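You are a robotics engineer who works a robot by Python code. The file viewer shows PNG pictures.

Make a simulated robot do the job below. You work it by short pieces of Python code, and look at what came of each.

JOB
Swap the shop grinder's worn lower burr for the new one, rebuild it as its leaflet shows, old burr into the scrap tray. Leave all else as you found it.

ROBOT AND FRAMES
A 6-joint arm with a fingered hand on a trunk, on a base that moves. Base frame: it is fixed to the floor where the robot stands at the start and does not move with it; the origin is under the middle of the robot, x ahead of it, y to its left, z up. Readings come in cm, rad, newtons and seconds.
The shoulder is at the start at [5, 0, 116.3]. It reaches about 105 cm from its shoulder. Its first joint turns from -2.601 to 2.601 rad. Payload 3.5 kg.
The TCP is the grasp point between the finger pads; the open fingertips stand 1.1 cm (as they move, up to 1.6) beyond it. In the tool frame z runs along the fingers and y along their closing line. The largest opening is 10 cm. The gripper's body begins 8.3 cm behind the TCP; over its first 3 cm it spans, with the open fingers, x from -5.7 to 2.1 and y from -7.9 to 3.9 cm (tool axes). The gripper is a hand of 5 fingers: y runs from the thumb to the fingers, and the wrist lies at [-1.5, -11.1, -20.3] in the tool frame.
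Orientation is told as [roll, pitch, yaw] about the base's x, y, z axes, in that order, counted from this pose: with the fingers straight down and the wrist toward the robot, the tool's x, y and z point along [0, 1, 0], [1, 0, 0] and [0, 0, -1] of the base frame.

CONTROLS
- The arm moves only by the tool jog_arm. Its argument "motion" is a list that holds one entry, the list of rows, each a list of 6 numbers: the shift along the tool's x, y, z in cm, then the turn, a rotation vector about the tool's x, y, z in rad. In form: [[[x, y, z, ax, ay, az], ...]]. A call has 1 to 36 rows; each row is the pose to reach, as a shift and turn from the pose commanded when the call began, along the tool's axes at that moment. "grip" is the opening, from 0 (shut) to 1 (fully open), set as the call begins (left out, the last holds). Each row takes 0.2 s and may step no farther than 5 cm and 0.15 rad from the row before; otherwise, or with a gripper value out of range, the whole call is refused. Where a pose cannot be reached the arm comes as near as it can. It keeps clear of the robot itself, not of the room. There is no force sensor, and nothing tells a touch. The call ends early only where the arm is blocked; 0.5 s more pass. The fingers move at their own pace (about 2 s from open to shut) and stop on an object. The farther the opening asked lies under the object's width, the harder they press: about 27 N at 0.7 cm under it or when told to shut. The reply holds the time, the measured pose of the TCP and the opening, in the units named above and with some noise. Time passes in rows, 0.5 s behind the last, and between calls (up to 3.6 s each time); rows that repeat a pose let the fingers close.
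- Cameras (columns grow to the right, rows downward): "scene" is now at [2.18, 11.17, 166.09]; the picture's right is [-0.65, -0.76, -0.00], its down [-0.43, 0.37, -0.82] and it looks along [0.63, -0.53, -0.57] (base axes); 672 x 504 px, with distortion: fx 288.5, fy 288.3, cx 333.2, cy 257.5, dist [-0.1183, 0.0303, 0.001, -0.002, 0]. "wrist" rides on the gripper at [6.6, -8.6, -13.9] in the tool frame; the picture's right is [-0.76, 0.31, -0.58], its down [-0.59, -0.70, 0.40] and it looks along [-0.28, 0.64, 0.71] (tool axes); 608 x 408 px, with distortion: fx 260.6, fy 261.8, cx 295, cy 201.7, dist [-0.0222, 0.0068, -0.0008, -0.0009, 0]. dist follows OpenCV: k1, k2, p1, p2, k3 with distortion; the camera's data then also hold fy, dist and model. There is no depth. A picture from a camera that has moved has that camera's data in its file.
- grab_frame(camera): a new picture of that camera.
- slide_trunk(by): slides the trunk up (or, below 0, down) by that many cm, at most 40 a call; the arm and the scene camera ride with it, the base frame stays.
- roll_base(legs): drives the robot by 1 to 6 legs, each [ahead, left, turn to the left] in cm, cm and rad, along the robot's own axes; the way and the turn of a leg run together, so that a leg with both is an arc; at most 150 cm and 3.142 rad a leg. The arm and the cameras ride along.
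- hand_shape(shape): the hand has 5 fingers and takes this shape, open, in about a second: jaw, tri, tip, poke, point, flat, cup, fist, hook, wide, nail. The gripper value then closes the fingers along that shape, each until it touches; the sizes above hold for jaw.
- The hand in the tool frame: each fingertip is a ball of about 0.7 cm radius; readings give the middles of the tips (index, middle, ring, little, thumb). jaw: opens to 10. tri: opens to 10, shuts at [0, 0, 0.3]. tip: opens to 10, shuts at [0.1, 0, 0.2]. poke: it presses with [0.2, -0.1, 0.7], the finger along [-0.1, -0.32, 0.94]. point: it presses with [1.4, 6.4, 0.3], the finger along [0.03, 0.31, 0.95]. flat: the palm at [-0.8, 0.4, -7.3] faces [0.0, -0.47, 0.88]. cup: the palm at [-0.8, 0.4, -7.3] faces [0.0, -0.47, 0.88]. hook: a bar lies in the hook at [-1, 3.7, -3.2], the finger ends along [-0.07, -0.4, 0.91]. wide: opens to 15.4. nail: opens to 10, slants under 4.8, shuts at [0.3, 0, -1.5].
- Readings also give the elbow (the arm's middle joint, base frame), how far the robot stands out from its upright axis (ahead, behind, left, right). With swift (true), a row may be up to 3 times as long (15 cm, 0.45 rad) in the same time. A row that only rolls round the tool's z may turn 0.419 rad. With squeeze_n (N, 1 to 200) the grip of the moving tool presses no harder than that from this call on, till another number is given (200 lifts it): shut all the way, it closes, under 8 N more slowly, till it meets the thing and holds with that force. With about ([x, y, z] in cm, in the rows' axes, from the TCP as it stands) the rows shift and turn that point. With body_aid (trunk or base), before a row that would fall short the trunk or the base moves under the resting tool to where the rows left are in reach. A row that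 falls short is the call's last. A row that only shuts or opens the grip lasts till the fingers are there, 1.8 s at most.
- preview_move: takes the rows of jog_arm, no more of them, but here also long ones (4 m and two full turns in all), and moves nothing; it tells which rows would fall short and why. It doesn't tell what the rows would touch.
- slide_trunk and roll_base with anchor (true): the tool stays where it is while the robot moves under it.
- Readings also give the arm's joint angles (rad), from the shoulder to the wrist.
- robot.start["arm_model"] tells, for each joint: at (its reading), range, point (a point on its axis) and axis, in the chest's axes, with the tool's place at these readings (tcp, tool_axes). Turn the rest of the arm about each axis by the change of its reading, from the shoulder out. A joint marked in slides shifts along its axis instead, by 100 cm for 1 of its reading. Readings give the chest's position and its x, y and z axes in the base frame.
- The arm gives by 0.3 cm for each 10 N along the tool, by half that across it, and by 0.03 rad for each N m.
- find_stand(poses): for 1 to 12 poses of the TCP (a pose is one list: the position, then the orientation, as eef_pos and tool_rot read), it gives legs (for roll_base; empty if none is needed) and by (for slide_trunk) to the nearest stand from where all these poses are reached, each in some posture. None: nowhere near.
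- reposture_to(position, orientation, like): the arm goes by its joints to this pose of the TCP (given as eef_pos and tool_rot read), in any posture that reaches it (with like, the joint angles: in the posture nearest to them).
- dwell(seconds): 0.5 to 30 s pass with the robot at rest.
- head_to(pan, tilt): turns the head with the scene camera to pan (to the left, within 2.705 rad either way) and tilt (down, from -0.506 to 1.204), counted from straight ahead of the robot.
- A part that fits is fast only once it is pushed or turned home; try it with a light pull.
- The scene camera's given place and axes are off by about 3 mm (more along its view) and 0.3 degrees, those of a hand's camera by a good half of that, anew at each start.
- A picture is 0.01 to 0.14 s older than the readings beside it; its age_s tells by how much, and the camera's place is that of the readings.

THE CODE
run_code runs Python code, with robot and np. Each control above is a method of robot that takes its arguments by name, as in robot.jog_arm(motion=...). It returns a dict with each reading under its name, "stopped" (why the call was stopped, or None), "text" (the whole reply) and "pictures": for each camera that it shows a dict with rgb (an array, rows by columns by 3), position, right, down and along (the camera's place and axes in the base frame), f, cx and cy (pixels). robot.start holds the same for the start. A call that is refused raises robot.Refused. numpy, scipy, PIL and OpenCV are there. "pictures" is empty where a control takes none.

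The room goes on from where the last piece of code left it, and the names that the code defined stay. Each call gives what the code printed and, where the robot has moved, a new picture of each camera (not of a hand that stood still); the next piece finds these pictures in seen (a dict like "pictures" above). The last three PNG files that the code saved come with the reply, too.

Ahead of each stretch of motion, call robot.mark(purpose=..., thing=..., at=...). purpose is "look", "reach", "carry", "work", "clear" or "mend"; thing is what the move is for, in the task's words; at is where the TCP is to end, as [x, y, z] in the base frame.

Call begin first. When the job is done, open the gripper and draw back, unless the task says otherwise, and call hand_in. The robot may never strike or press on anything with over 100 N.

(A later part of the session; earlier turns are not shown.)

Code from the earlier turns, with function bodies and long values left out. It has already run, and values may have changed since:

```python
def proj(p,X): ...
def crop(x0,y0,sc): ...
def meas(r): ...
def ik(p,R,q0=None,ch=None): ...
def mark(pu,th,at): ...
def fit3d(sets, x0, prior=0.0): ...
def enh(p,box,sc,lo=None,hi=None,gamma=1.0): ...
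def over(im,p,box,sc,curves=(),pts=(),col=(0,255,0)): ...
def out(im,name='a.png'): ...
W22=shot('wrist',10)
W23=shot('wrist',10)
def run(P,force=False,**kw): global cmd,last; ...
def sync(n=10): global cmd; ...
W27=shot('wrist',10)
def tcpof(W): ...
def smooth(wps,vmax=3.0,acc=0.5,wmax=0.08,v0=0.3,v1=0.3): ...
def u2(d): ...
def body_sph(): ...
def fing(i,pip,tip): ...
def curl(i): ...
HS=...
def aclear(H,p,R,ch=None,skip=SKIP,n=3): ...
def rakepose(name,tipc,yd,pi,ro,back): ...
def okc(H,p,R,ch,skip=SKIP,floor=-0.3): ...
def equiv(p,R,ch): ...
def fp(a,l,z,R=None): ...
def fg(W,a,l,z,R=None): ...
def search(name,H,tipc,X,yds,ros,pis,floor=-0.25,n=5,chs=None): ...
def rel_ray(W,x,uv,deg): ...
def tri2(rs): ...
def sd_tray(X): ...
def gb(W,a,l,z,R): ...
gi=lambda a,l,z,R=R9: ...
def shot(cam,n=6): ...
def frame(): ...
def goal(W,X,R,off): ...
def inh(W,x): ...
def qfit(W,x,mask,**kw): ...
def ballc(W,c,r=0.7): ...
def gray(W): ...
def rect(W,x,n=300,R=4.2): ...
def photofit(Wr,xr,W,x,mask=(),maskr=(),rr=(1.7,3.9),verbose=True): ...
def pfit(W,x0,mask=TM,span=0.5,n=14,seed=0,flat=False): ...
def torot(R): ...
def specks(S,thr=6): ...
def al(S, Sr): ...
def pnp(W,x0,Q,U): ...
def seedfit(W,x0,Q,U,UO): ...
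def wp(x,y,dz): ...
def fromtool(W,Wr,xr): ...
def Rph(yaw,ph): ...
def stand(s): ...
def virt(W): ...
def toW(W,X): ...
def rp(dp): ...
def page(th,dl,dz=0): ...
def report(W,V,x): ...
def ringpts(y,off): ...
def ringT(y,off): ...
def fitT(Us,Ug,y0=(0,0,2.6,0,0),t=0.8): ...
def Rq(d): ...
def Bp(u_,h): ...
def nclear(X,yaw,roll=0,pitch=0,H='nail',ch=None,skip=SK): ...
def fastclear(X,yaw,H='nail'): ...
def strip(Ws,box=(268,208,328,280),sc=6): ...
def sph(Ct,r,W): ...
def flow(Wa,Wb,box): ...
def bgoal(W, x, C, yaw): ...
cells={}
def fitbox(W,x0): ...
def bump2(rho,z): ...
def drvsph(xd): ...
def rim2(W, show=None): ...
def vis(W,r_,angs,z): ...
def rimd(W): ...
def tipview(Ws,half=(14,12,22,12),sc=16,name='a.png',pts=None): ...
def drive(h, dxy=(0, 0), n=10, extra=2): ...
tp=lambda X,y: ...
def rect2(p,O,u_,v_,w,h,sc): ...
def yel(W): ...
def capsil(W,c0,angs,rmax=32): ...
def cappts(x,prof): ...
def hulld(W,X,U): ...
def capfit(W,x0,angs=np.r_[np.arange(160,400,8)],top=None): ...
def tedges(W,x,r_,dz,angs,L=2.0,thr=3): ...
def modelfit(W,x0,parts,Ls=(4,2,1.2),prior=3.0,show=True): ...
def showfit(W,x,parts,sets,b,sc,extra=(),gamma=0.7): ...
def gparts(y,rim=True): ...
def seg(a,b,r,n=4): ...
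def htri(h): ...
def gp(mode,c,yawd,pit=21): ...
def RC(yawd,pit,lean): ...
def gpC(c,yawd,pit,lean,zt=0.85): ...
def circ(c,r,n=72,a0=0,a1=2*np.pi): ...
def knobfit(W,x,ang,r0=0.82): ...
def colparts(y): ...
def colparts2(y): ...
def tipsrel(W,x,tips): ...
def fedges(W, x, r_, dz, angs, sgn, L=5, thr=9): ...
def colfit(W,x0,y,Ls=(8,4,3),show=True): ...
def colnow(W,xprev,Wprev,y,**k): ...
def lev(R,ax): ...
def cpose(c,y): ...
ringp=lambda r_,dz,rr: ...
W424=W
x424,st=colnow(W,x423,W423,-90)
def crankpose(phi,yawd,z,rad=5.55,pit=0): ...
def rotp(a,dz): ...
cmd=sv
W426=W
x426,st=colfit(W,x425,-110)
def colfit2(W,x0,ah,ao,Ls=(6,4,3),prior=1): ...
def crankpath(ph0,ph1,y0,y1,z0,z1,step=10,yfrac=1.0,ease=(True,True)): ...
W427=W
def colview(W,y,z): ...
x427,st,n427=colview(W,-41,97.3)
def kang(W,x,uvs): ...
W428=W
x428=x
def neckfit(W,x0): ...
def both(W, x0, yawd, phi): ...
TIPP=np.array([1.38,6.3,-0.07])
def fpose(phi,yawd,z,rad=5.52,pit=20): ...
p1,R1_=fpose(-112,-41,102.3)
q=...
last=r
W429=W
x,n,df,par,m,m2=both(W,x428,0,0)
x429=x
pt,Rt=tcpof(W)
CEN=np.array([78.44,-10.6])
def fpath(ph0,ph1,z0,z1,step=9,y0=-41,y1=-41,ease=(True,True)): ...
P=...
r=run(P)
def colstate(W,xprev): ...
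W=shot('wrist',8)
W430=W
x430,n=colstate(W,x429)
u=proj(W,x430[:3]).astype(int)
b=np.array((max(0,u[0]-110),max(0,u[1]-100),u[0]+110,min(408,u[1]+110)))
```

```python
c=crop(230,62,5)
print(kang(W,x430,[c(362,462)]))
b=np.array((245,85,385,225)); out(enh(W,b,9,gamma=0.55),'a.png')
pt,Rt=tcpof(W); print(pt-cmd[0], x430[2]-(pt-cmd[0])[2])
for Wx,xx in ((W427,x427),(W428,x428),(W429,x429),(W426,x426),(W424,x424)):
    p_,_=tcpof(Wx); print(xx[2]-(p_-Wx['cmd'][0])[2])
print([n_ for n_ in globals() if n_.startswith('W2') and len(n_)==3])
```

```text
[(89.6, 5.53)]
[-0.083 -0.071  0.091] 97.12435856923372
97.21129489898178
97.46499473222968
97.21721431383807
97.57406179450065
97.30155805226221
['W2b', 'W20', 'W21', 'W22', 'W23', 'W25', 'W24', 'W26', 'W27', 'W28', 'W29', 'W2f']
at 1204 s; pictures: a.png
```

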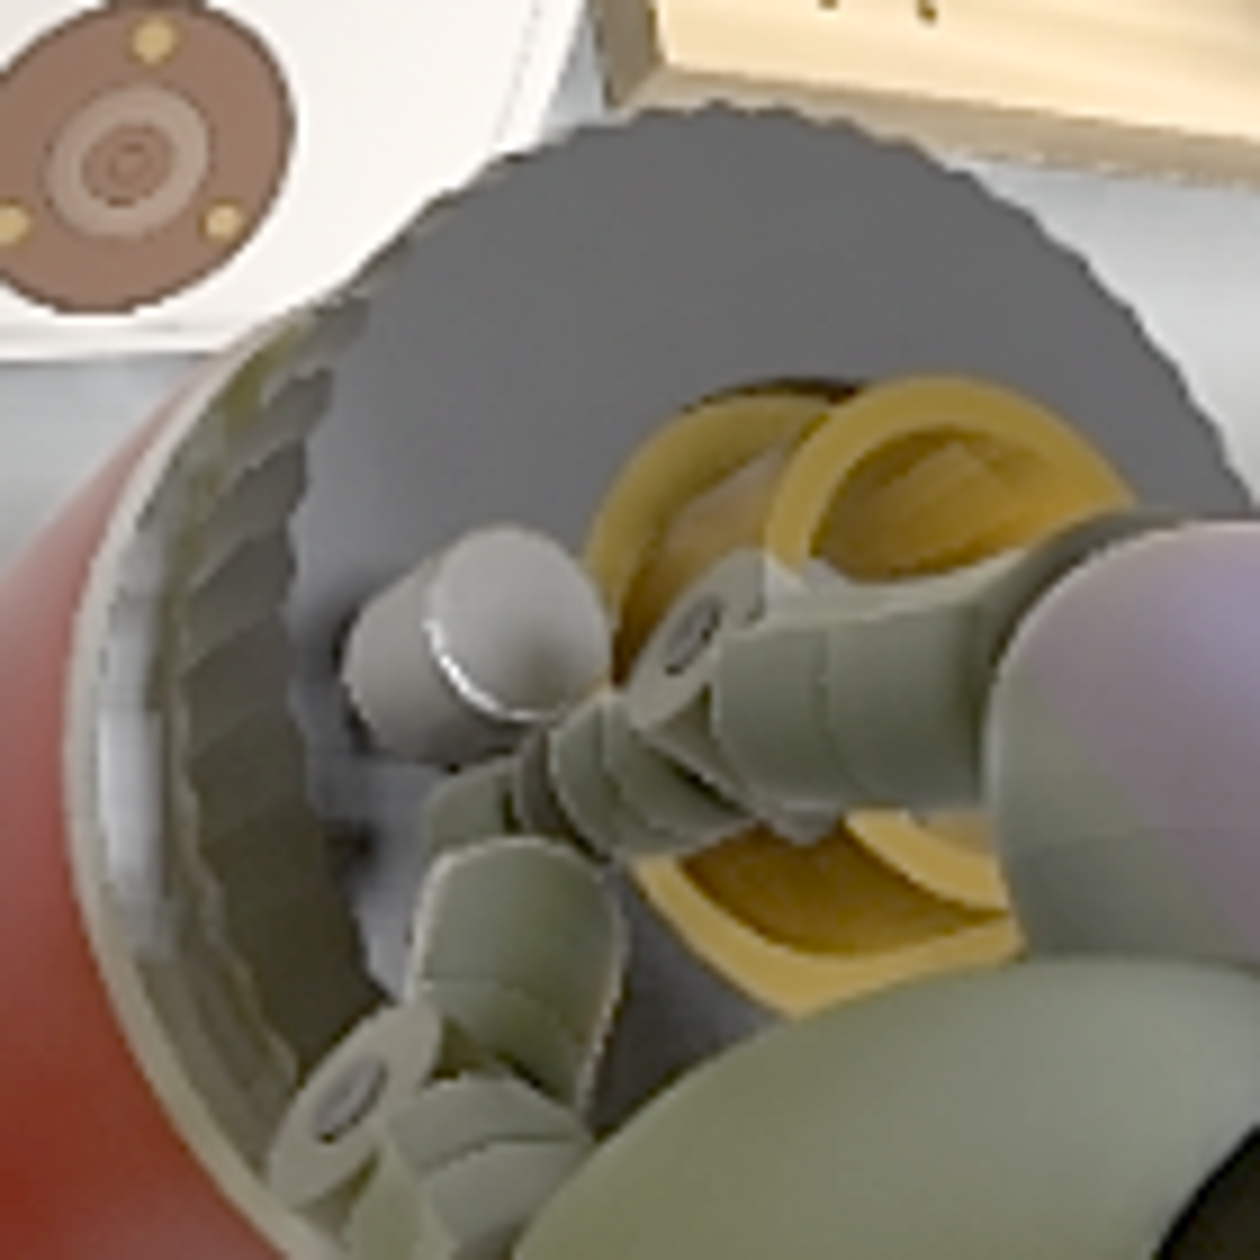

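```python
c=crop(245,85,9)
ni=[c(*q) for q in[(812,553),(835,490),(880,445),(950,428),(1020,445),(1075,490)]]
no=[c(*q) for q in[(768,520),(795,450),(850,395),(940,374),(1030,395),(1100,450),(1135,500),(850,828),(910,878),(990,908)]]
nb=[c(*q) for q in[(682,870),(730,920),(800,950),(860,952),(640,560),(680,495)]]
x,m=fit3d([(W,ni,2.18,0),(W,no,2.69,0),(W,nb,2.69,-2.79)],[78.4,-10.65,99,0,0],prior=1e4); print('carrier',x[:3],m)
hl=[c(*q) for q in[(590,545),(620,470),(680,413),(760,380),(830,382),(640,880),(700,950),(790,1015)]]
ou=fedges(W,x430,6.53,0,np.r_[np.arange(-60,75,2.3),np.arange(100,125,2.3)],-1,3)
y,m=fit3d([(W,hl,3.55,0),(W,ou,6.53,0)],np.r_[x430[:3],0,0],prior=1e4); print('collar',y[:3],m,y[:3]-x[:3])
d=W['position']-x[:3]; print(d)
for off in ((-0.03,0.07),(0,0)):
    df=y[:3]-x[:3]-[*off,0]; t=-(df[:2]@d[:2])/(d[:2]@d[:2]); print(df[2]+t*d[2])
# same method on the factory state
Wx=W22; print(Wx['position'], W23['position'],W27['position'])
out(np.hstack([enh(Wx,(100,120,380,408),2.6,gamma=0.55) for Wx in (W23,W27)]),'a.png')
```

```text
carrier [ 78.537 -10.654  99.043] 0.38
collar [ 78.453 -10.534  97.14 ] 0.58 [-0.084  0.119 -1.903]
[-5.265 15.413 17.654]
-1.9729952181894699
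-2.055307676927378
[ 67.354  -7.548 120.157] [ 65.967  -7.609 119.688] [ 74.646  -5.275 115.234]
at 1204 s; pictures: a.png
```

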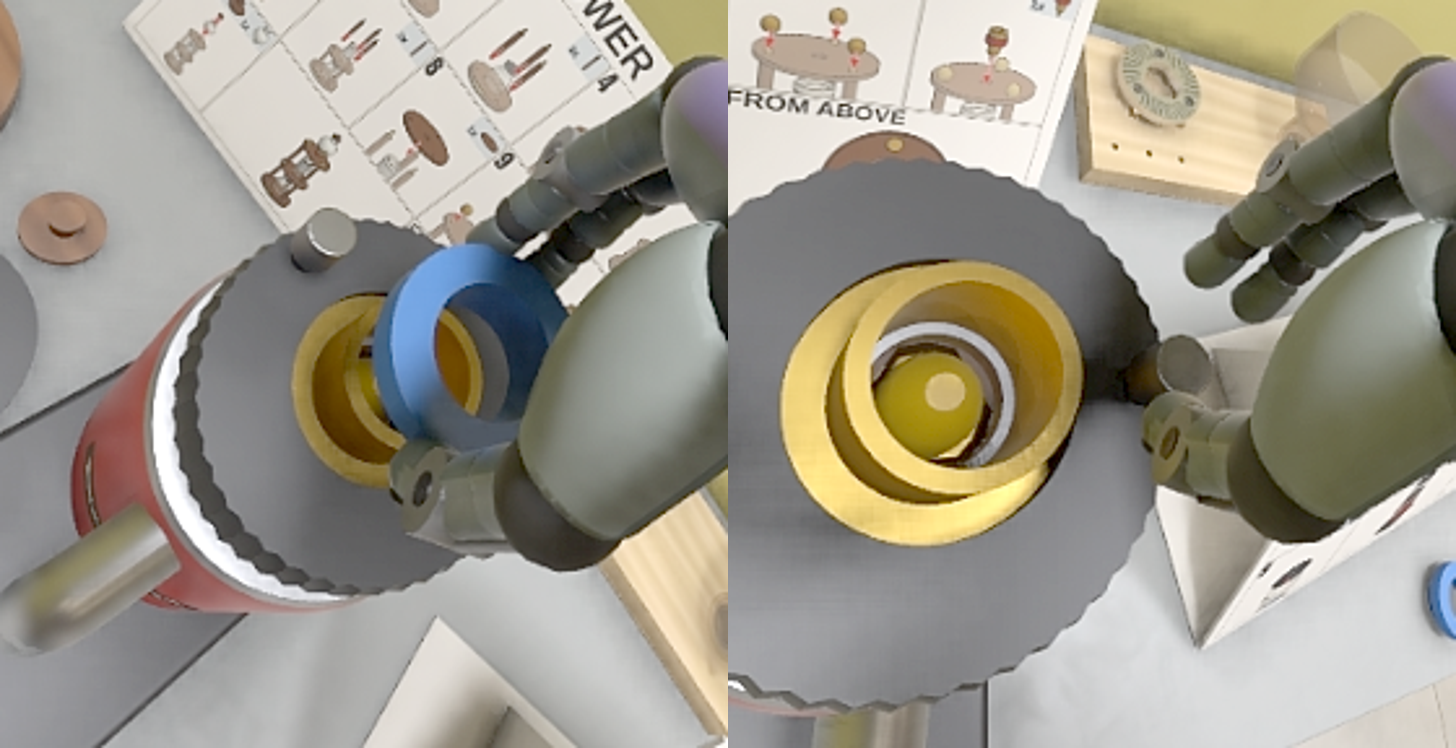

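```python
r=run([fpose(ph,-41,98.55) for ph in (-258.5,-261.5,-264)]); print(r['fingertips'][0])
W=shot('wrist',6); W431=W
def knobang(W,x,a0):
    k=knobfit(W,x,np.radians(a0)); return np.degrees(np.arctan2(*(k-x[:3])[1::-1])).round(1),np.hypot(*(k-x[:3])[:2]).round(2)
def colonly(W,x0,ao):
    x=np.r_[x0[:3],0,0]
    for L in (5,3):
        x,m=fit3d([(W,fedges(W,x,6.53,0,ao,-1,L),6.53,0)],x,prior=1e4)
    return x
x431=colonly(W,y,np.r_[np.arange(-60,70,2.3),np.arange(105,125,2.3)]); print(x431[:3],knobang(W,x431,82))
b=np.array((245,85,385,225)); out(np.hstack([enh(W430,b,5,gamma=0.55),enh(W,b,5,gamma=0.55)]),'a.png')
```

```text
t 1205.6 pos [ 72.398  -2.239 100.57 ] err [-0.074  0.013 -0.069] rerr [-1.  1. -0.] gap 9.32 q [-0.613, 1.621, 0.0, 0.141, -0.29, -1.553, 1.344]
[1.46, 6.21, -0.29]
[ 78.556 -10.519  97.034] (np.float64(81.1), np.float64(5.46))
at 1206 s; pictures: scene, wrist, a.png
```

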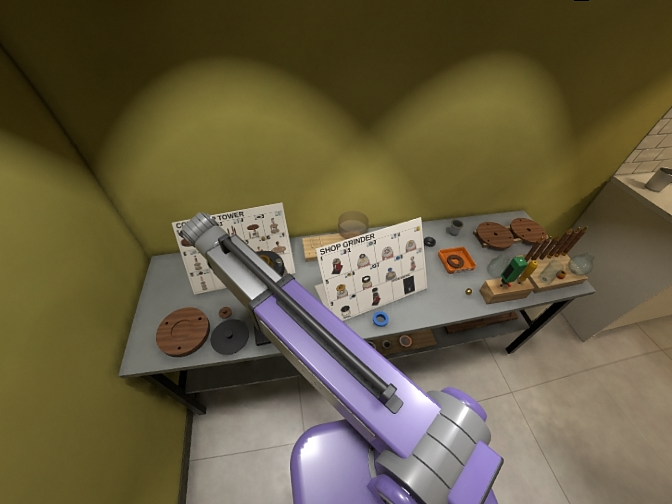

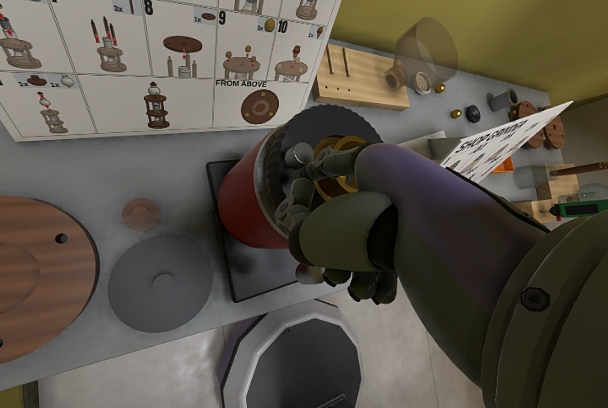

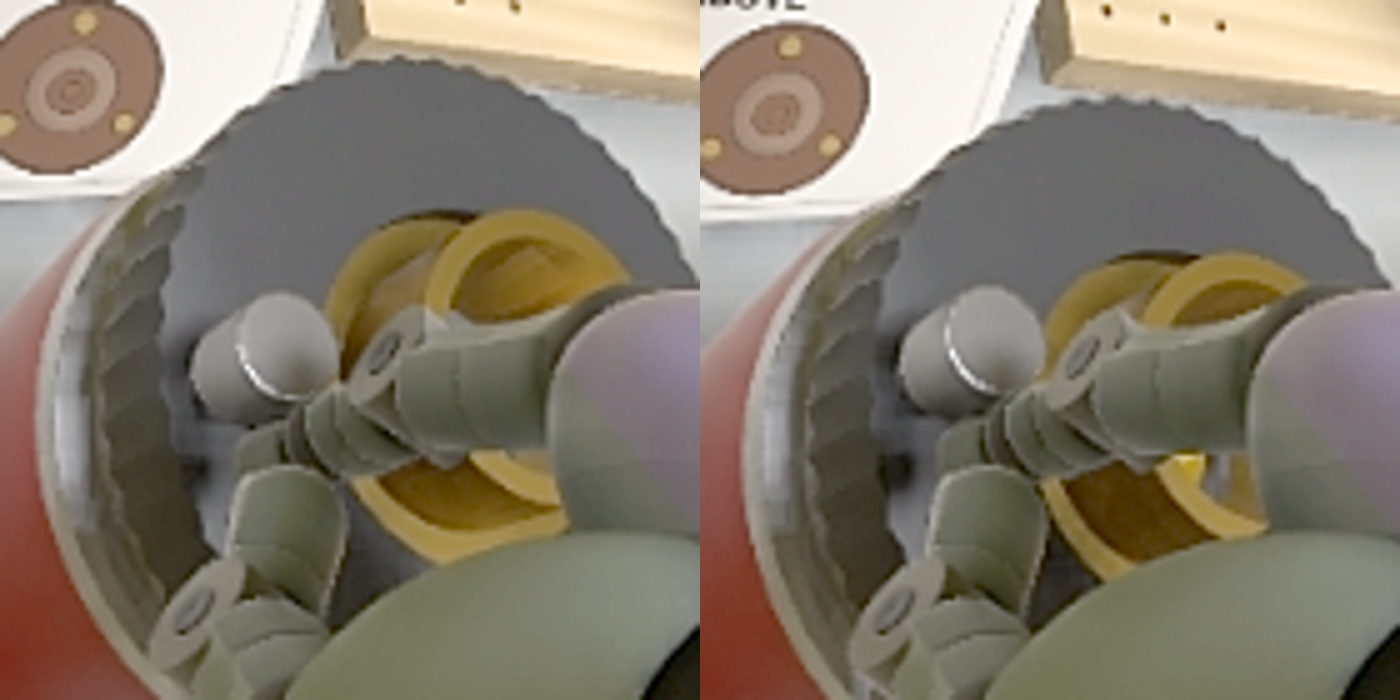

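```python
def defl(r,ph):
    mp,mR=meas(r); tip=mp+mR@np.array(r['fingertips'][0]); want=cmd[0]+cmd[1]@np.array([1.42,6.33,-0.33]); d=tip-want
    t=u2(ph-90)[:2]; print('lag along push %.2f radial %.2f up %.2f'%(-(d[:2]@t),d[:2]@u2(ph)[:2],d[2])); return -(d[:2]@t)
ph=-264
for ph1 in (-335,-405):
    r=run(fpath(ph,ph1,98.55,98.5,step=7)); ph=ph1
    if defl(r,ph)>0.7: break
W=shot('wrist',8); W432=W
x432,n=colstate(W,np.r_[78.45,-10.55,97.0,0,0])
u=proj(W,x432[:3]).astype(int); b=np.array((max(0,u[0]-110),max(0,u[1]-110),u[0]+110,min(408,u[1]+100))); print(b)
out(over(enh(W,b,5,gamma=0.55),W,b,5,[circ(x432,3.55),circ(x432,6.53),circ(n,2.18)],pts=[x432[:3]+np.r_[5.52*u2(a)[:2],2.55] for a in (ph-15,ph+165)]),'a.png')
```

```text
t 1209.1 pos [ 78.041  -5.271 100.51 ] err [-0.01   0.138 -0.079] rerr [-1. -4. -2.] gap 0.0 q [-0.524, 1.62, 0.0, 0.171, -0.283, -1.524, 1.258]
lag along push 0.11 radial 0.28 up 0.00
t 1212.2 pos [ 77.111 -11.564 100.44 ] err [ 0.159  0.081 -0.149] rerr [-1. -2.  1.] gap 9.31 q [-0.445, 1.623, 0.0, 0.133, -0.272, -1.504, 1.18]
lag along push 0.14 radial -0.05 up -0.08
collar [ 78.547 -10.638  97.215] neck [ 78.571 -10.739  98.882] diff [-0.02  0.1  -1.67] par -1.95 0.52 0.82
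[145 123 365 333]
at 1212 s; pictures: scene, wrist, a.png
```

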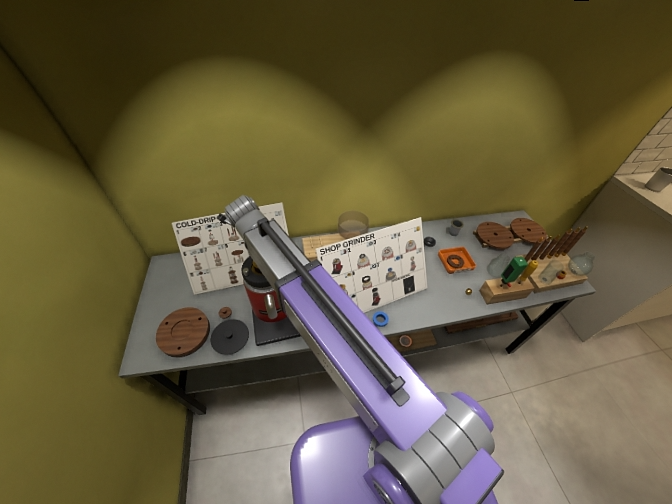

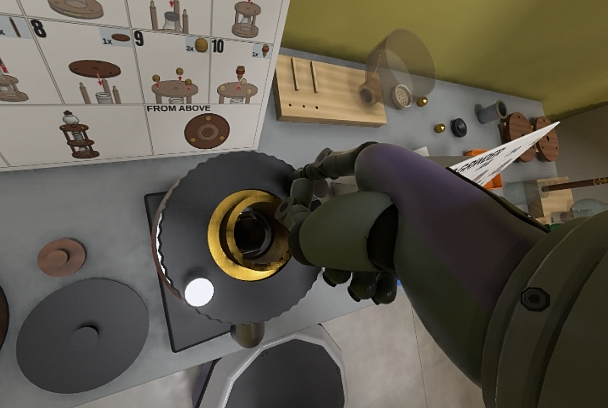

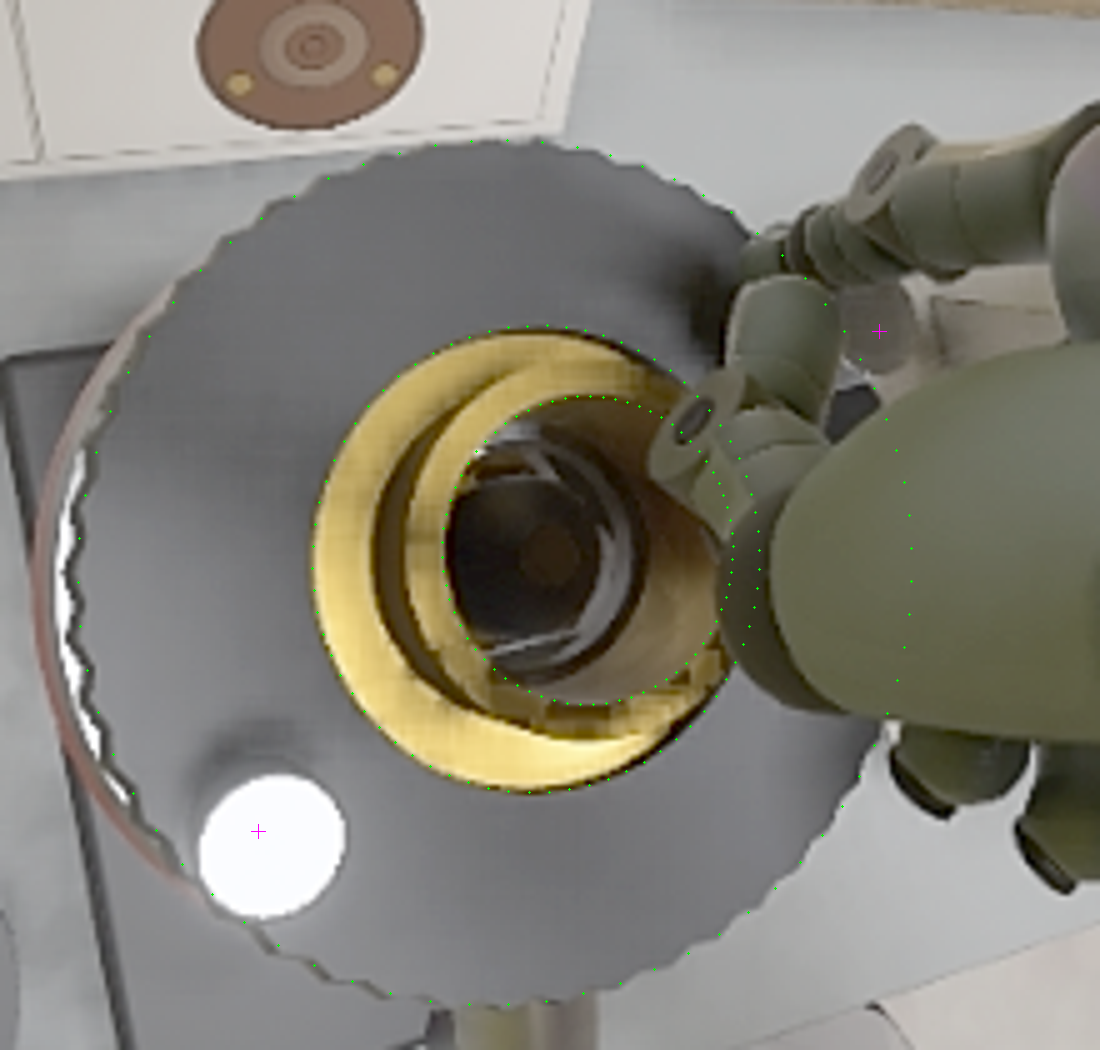

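```python
def steps(ph,targets,z=98.5,lim=0.55):
    for ph1 in targets:
        n=max(2,int(np.ceil(abs(ph1-ph)/4)))
        r=run([fpose(a,-41,z) for a in np.linspace(ph,ph1,n+1)[1:]]); ph=ph1
        if defl(r,ph)>lim: break
    return ph
ph=steps(ph,(-427,-436,-445)); print(ph)
W=shot('wrist',8); W433=W
x433,n=colstate(W,x432); print(knobang(W,x433,ph+167))
u=proj(W,x433[:3]).astype(int); b=np.array((max(0,u[0]-110),max(0,u[1]-110),u[0]+110,min(408,u[1]+100))); print(b)
out(over(enh(W,b,5,gamma=0.55),W,b,5,[circ(x433,3.55),circ(x433,6.53),circ(n,2.18)],pts=[x433[:3]+np.r_[5.52*u2(a)[:2],2.55] for a in (ph-15,ph+165)]),'a.png')
```

```text
t 1213.8 pos [ 75.206 -12.879 100.53 ] err [ 0.    -0.056 -0.059] rerr [-1. -3.  4.] gap 9.31 q [-0.442, 1.625, 0.0, 0.11, -0.274, -1.504, 1.176]
lag along push 0.03 radial 0.12 up 0.04
t 1214.8 pos [ 74.455 -12.987 100.63 ] err [0.071 0.111 0.041] rerr [-3. -4.  2.] gap 0.0 q [-0.443, 1.627, 0.0, 0.101, -0.276, -1.508, 1.178]
lag along push 0.10 radial -0.12 up 0.02
t 1216.0 pos [ 73.711 -13.186 100.59 ] err [0.182 0.054 0.001] rerr [ 0. -1.  4.] gap 0.0 q [-0.447, 1.628, 0.0, 0.093, -0.274, -1.508, 1.178]
lag along push 0.35 radial -0.04 up 0.03
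-445
collar [ 78.318 -10.649  97.06 ] neck [ 78.388 -10.695  98.902] diff [-0.07  0.05 -1.84] par -2.09 0.25 0.86
(np.float64(84.4), np.float64(5.47))
[120  80 340 290]
at 1216 s; pictures: scene, wrist, a.png
```

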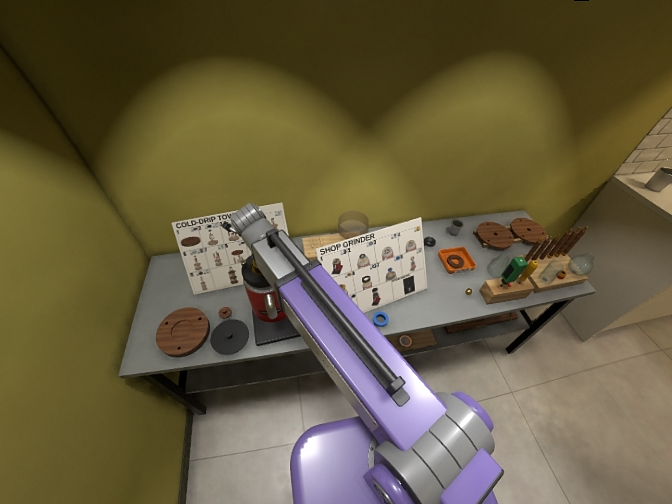

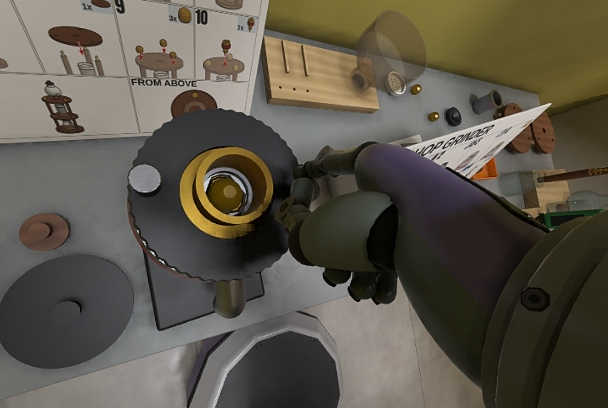

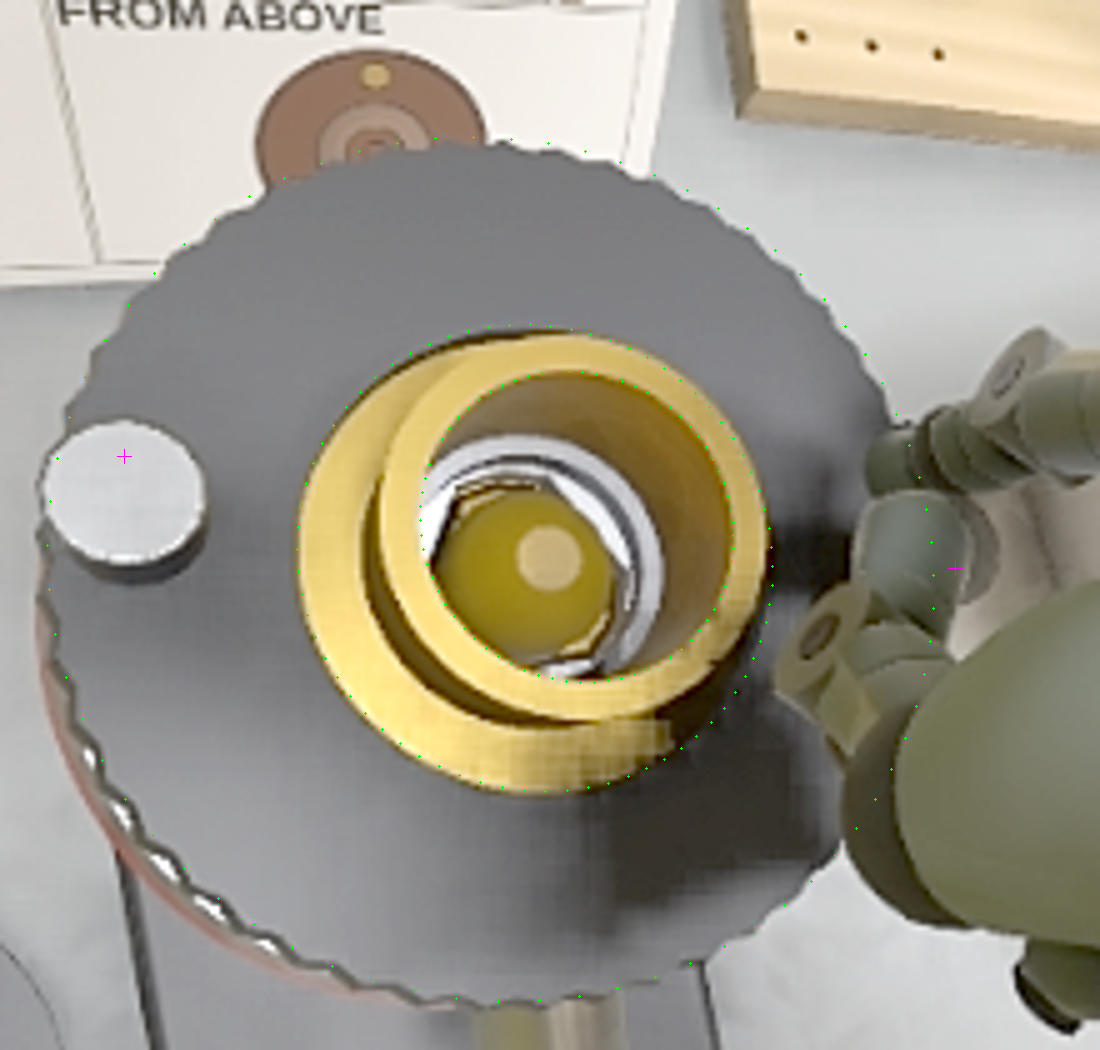

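```python
ph=steps(ph,(-451,)); print(last['fingertips'][0])
W=shot('wrist',8); W434=W
x434,n=colstate(W,x433); print(knobang(W,x434,ph+170))
out(np.hstack([enh(Wx,(120,80,340,340),3.5,gamma=0.55) for Wx in (W433,W434)]),'a.png')
```

```text
t 1216.9 pos [ 73.042 -13.249 100.58 ] err [ 0.089  0.012 -0.009] rerr [ 1. -5.  5.] gap 0.0 q [-0.452, 1.628, 0.0, 0.087, -0.274, -1.51, 1.182]
lag along push 0.26 radial -0.04 up 0.04
[1.51, 6.43, -0.39]
collar [ 78.419 -10.63   97.022] neck [ 78.523 -10.684  98.99 ] diff [-0.1   0.05 -1.97] par -2.29 0.22 0.79
(np.float64(78.4), np.float64(5.47))
at 1217 s; pictures: scene, wrist, a.png
```

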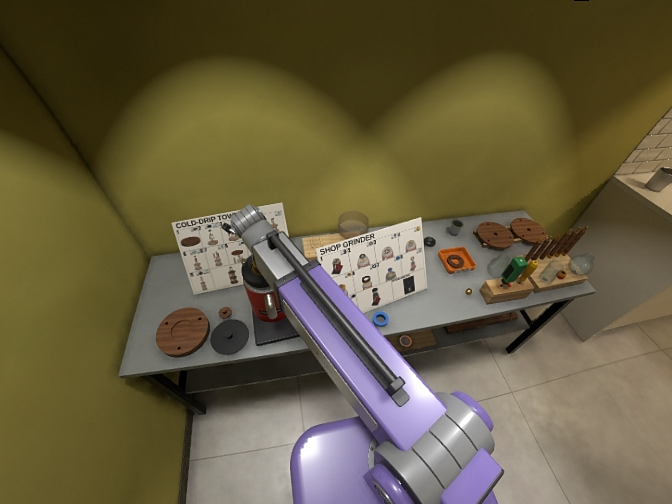

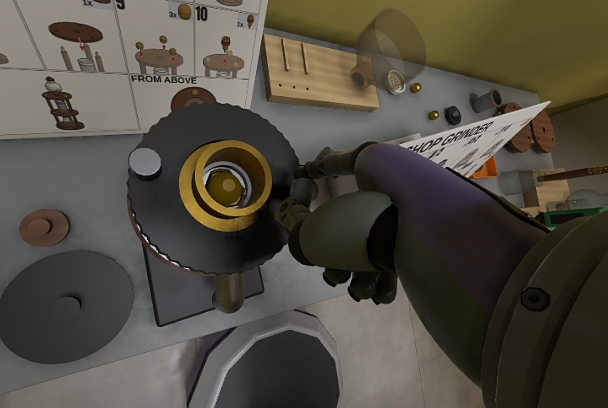

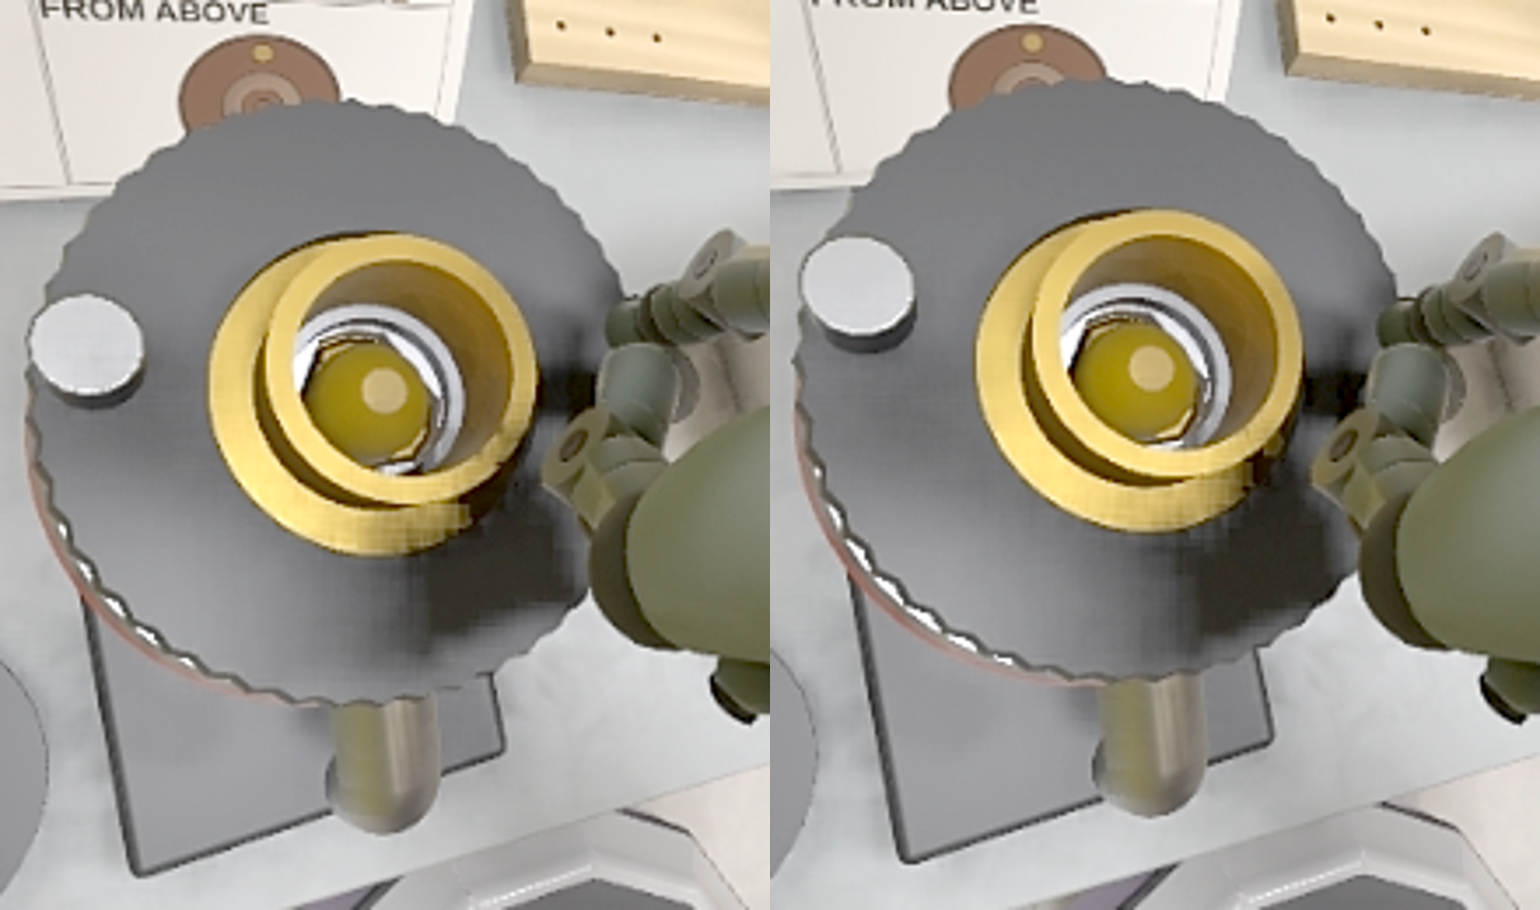

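```python
ph=steps(ph,tuple(range(-463,-560,-12)),z=98.45,lim=0.55); print(ph,last['fingertips'][0])
W=shot('wrist',8); W435=W
x435,n=colstate(W,x434); print(knobang(W,x435,ph+170))
out(enh(W,(120,30,400,340),3.5,gamma=0.55),'a.png')
```

```text
t 1218.1 pos [ 72.065 -13.121 100.67 ] err [ 0.258 -0.001  0.131] rerr [ 1. -4.  6.] gap 0.0 q [-0.463, 1.63, 0.0, 0.079, -0.276, -1.511, 1.19]
lag along push 0.57 radial -0.09 up 0.18
-463 [1.55, 6.58, -0.45]
collar [ 78.413 -10.663  96.992] neck [ 78.522 -10.705  98.992] diff [-0.11  0.04 -2.  ] par -2.28 0.23 0.67
(np.float64(69.2), np.float64(5.47))
at 1218 s; pictures: scene, wrist, a.png
```

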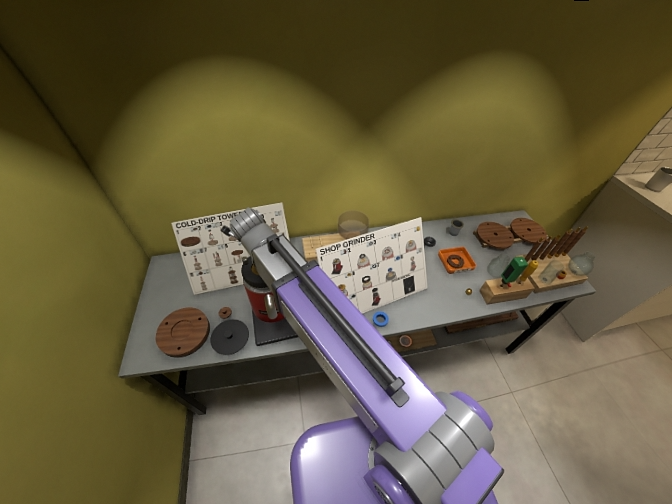

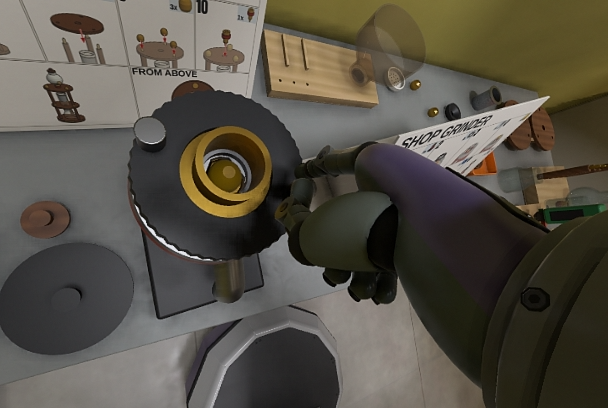

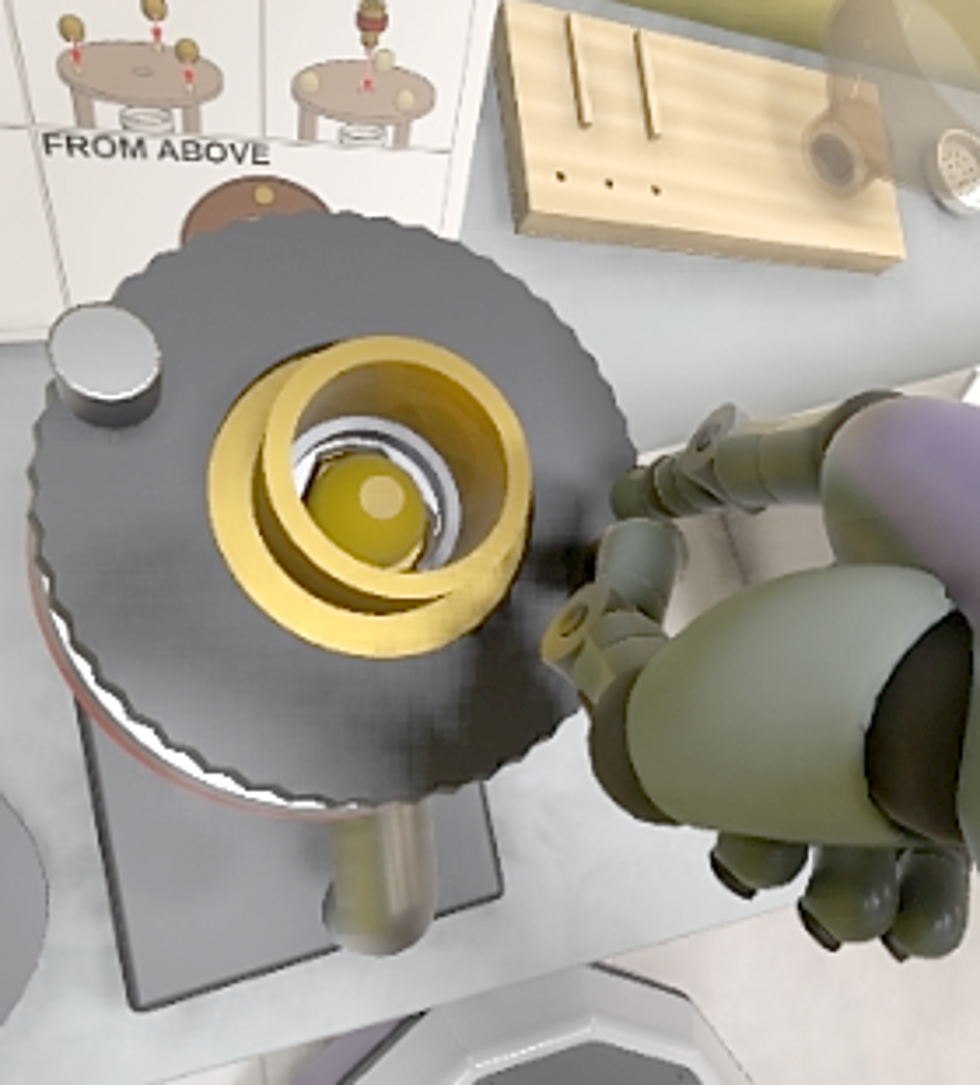

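```python
ph=steps(ph,(-467,),z=98.45); print(ph,last['fingertips'][0])
W=shot('wrist',8); W436=W
x436,n=colstate(W,x435); print(knobang(W,x436,ph+172))
def plate(W):
    o=[]
    for X in ((63.0,-4.3),(64.6,-20.2)):
        u=proj(W,[*X,74.13]); o.append(u)
    return o
out(np.hstack([enh(Wx,(120,80,340,340),3.5,gamma=0.55) for Wx in (W435,W436)]),'a.png')
```

```text
t 1219.0 pos [ 71.764 -13.054 100.68 ] err [ 0.329 -0.034  0.141] rerr [  0. -11.   4.] gap 0.0 q [-0.468, 1.628, 0.0, 0.075, -0.281, -1.508, 1.196]
lag along push 0.65 radial -0.10 up 0.23
-467 [1.55, 6.58, -0.45]
collar [ 78.337 -10.552  97.01 ] neck [ 78.468 -10.589  98.98 ] diff [-0.13  0.04 -1.97] par -2.27 0.23 0.76
(np.float64(66.9), np.float64(5.56))
at 1219 s; pictures: scene, wrist, a.png
```

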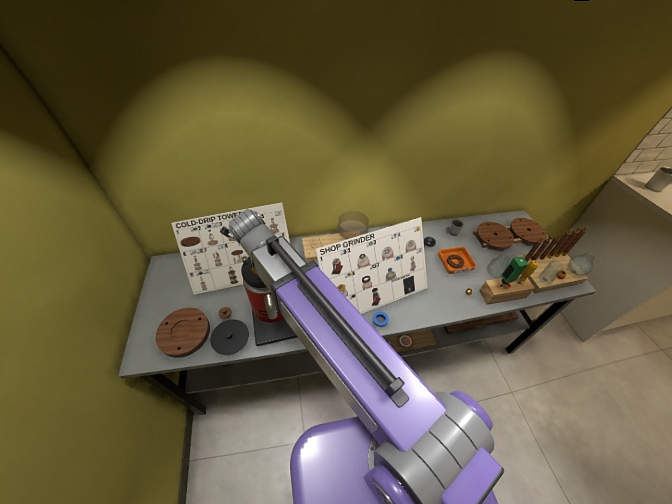

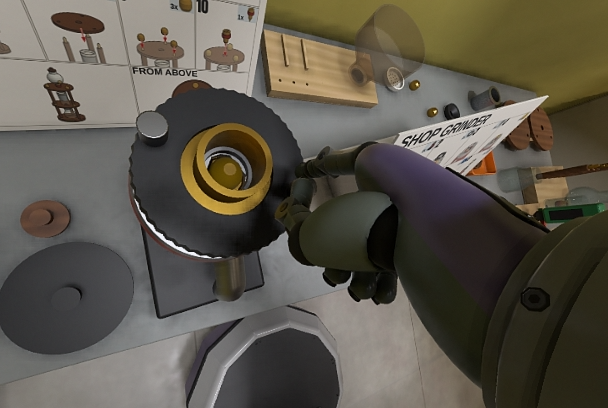

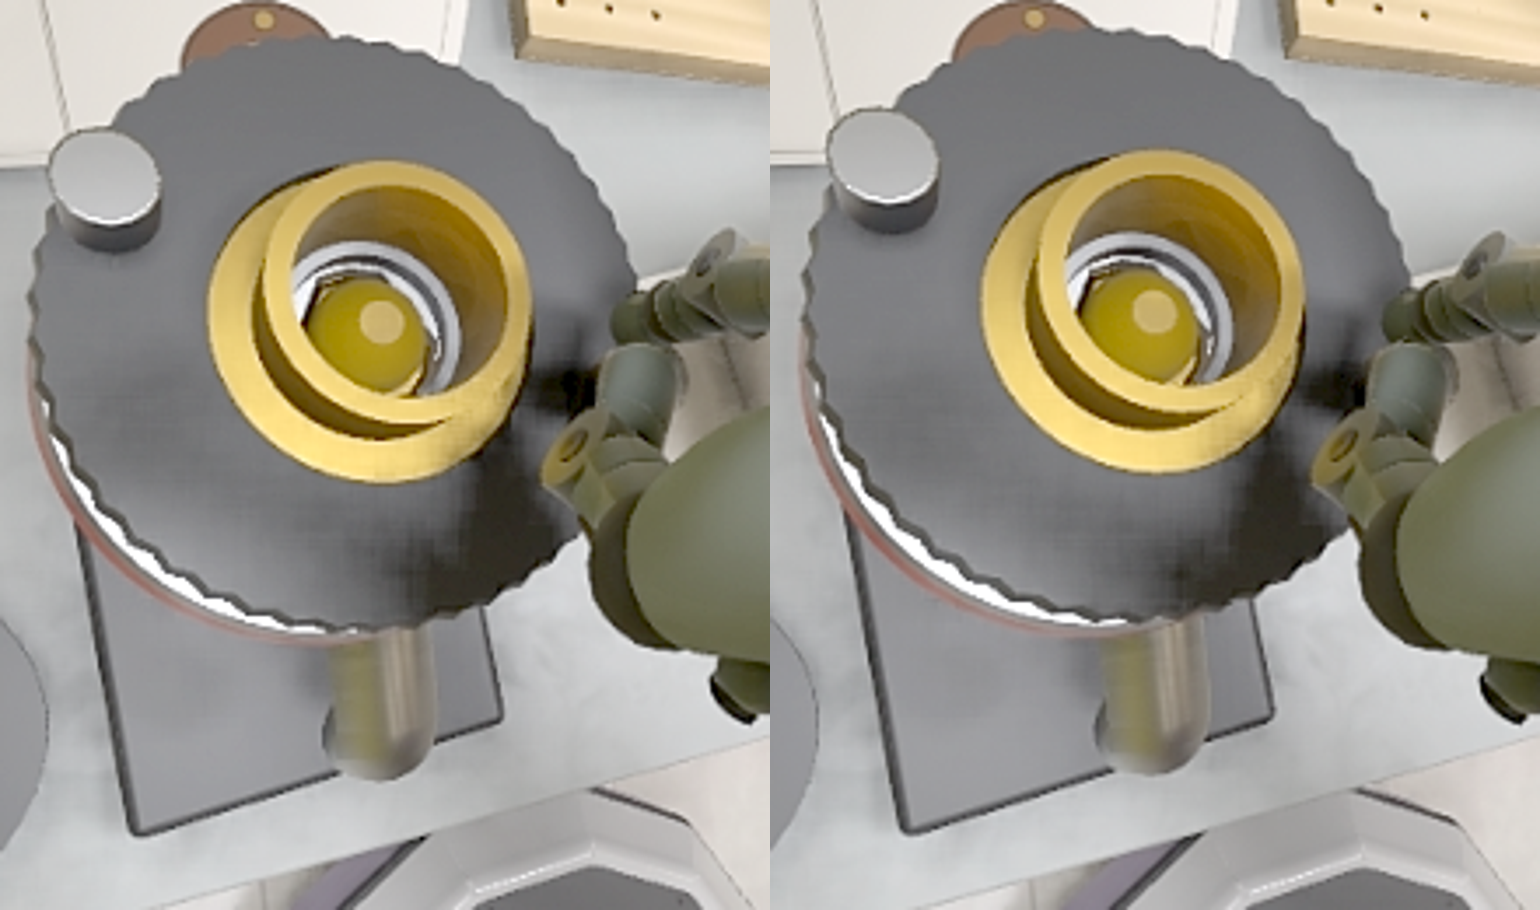

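```python
P=[fpose(a,-41,z) for a,z in ((-463,98.5),(-457,98.6),(-452,99.1),(-450,100.0),(-450,101.2),(-452,102.3))]
mark('clear','collar',P[-1][0])
r=run(P)
W=shot('wrist',10); W437=W
x437,n=colstate(W,x436); print(knobang(W,x437,70))
out(np.hstack([enh(Wx,(120,80,340,340),3.5,gamma=0.55) for Wx in (W429,W437)]),'a.png')
```

```text
t 1220.7 pos [ 72.825 -13.293 104.52 ] err [-0.031 -0.034  0.131] rerr [ 0. -4. -3.] gap 0.0 q [-0.454, 1.696, 0.0, 0.091, -0.276, -1.58, 1.171]
collar [ 78.402 -10.543  97.156] neck [ 78.514 -10.593  99.085] diff [-0.11  0.05 -1.93] par -2.33 0.23 0.64
(np.float64(66.9), np.float64(5.47))
at 1221 s; pictures: scene, wrist, a.png
```

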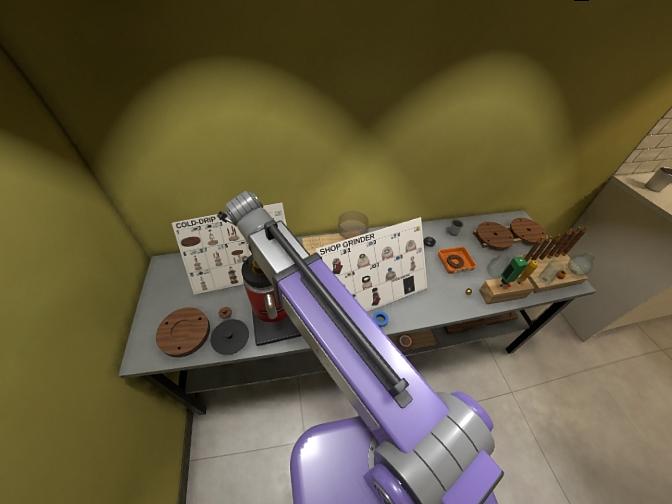

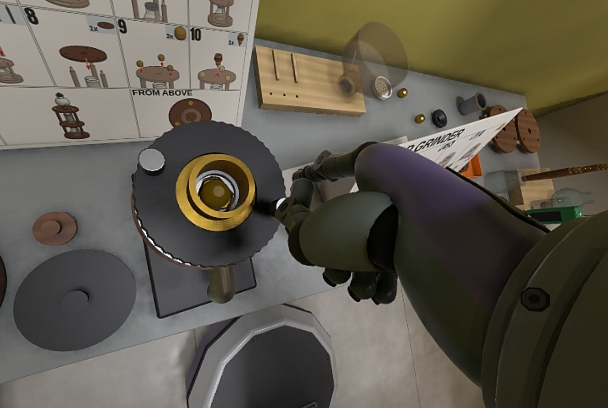

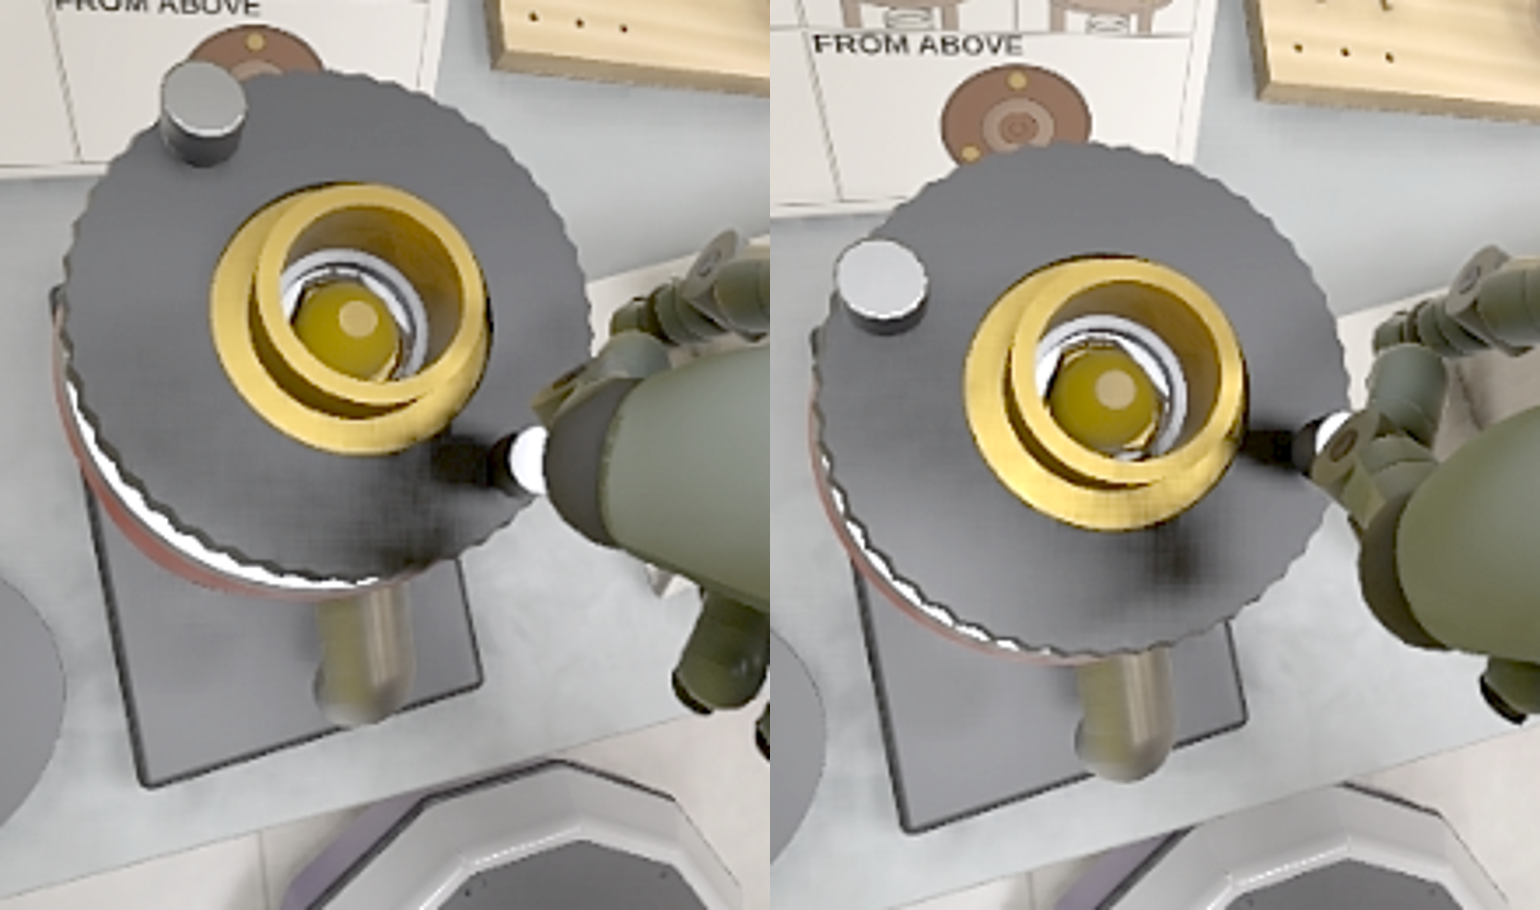

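```python
P=[fpose(a,-41,z) for a,z in ((-452,101.3),(-452.5,100.1),(-454,99.1),(-457,98.55),(-461,98.4),(-465,98.4),(-468,98.4),(-471,98.4),(-473,98.4))]
mark('work','collar',P[-1][0])
r=run(P); ph=-473; defl(r,ph); print(r['fingertips'])
W=shot('wrist',10); W438=W
x438,n=colstate(W,x436); print(knobang(W,x438,64))
out(np.hstack([enh(Wx,(120,80,340,340),3.5,gamma=0.55) for Wx in (W436,W438)]),'a.png')
```

```text
t 1223.0 pos [ 71.286 -12.956 100.57 ] err [ 0.394 -0.133  0.081] rerr [ -4. -13.   3.] gap 0.0 q [-0.475, 1.628, 0.0, 0.072, -0.286, -1.513, 1.208]
lag along push 1.32 radial 0.08 up 0.33
[[1.57, 7.1, -0.78], [-0.98, -1.9, -4.47], [-2.29, -2.2, -4.98], [-3.35, -2.05, -5.44], [1.81, 3.03, -2.47]]
collar [ 78.432 -10.584  97.007] neck [ 78.571 -10.633  98.973] diff [-0.14  0.05 -1.97] par -2.29 0.23 0.66
(np.float64(66.2), np.float64(5.57))
at 1223 s; pictures: scene, wrist, a.png
```

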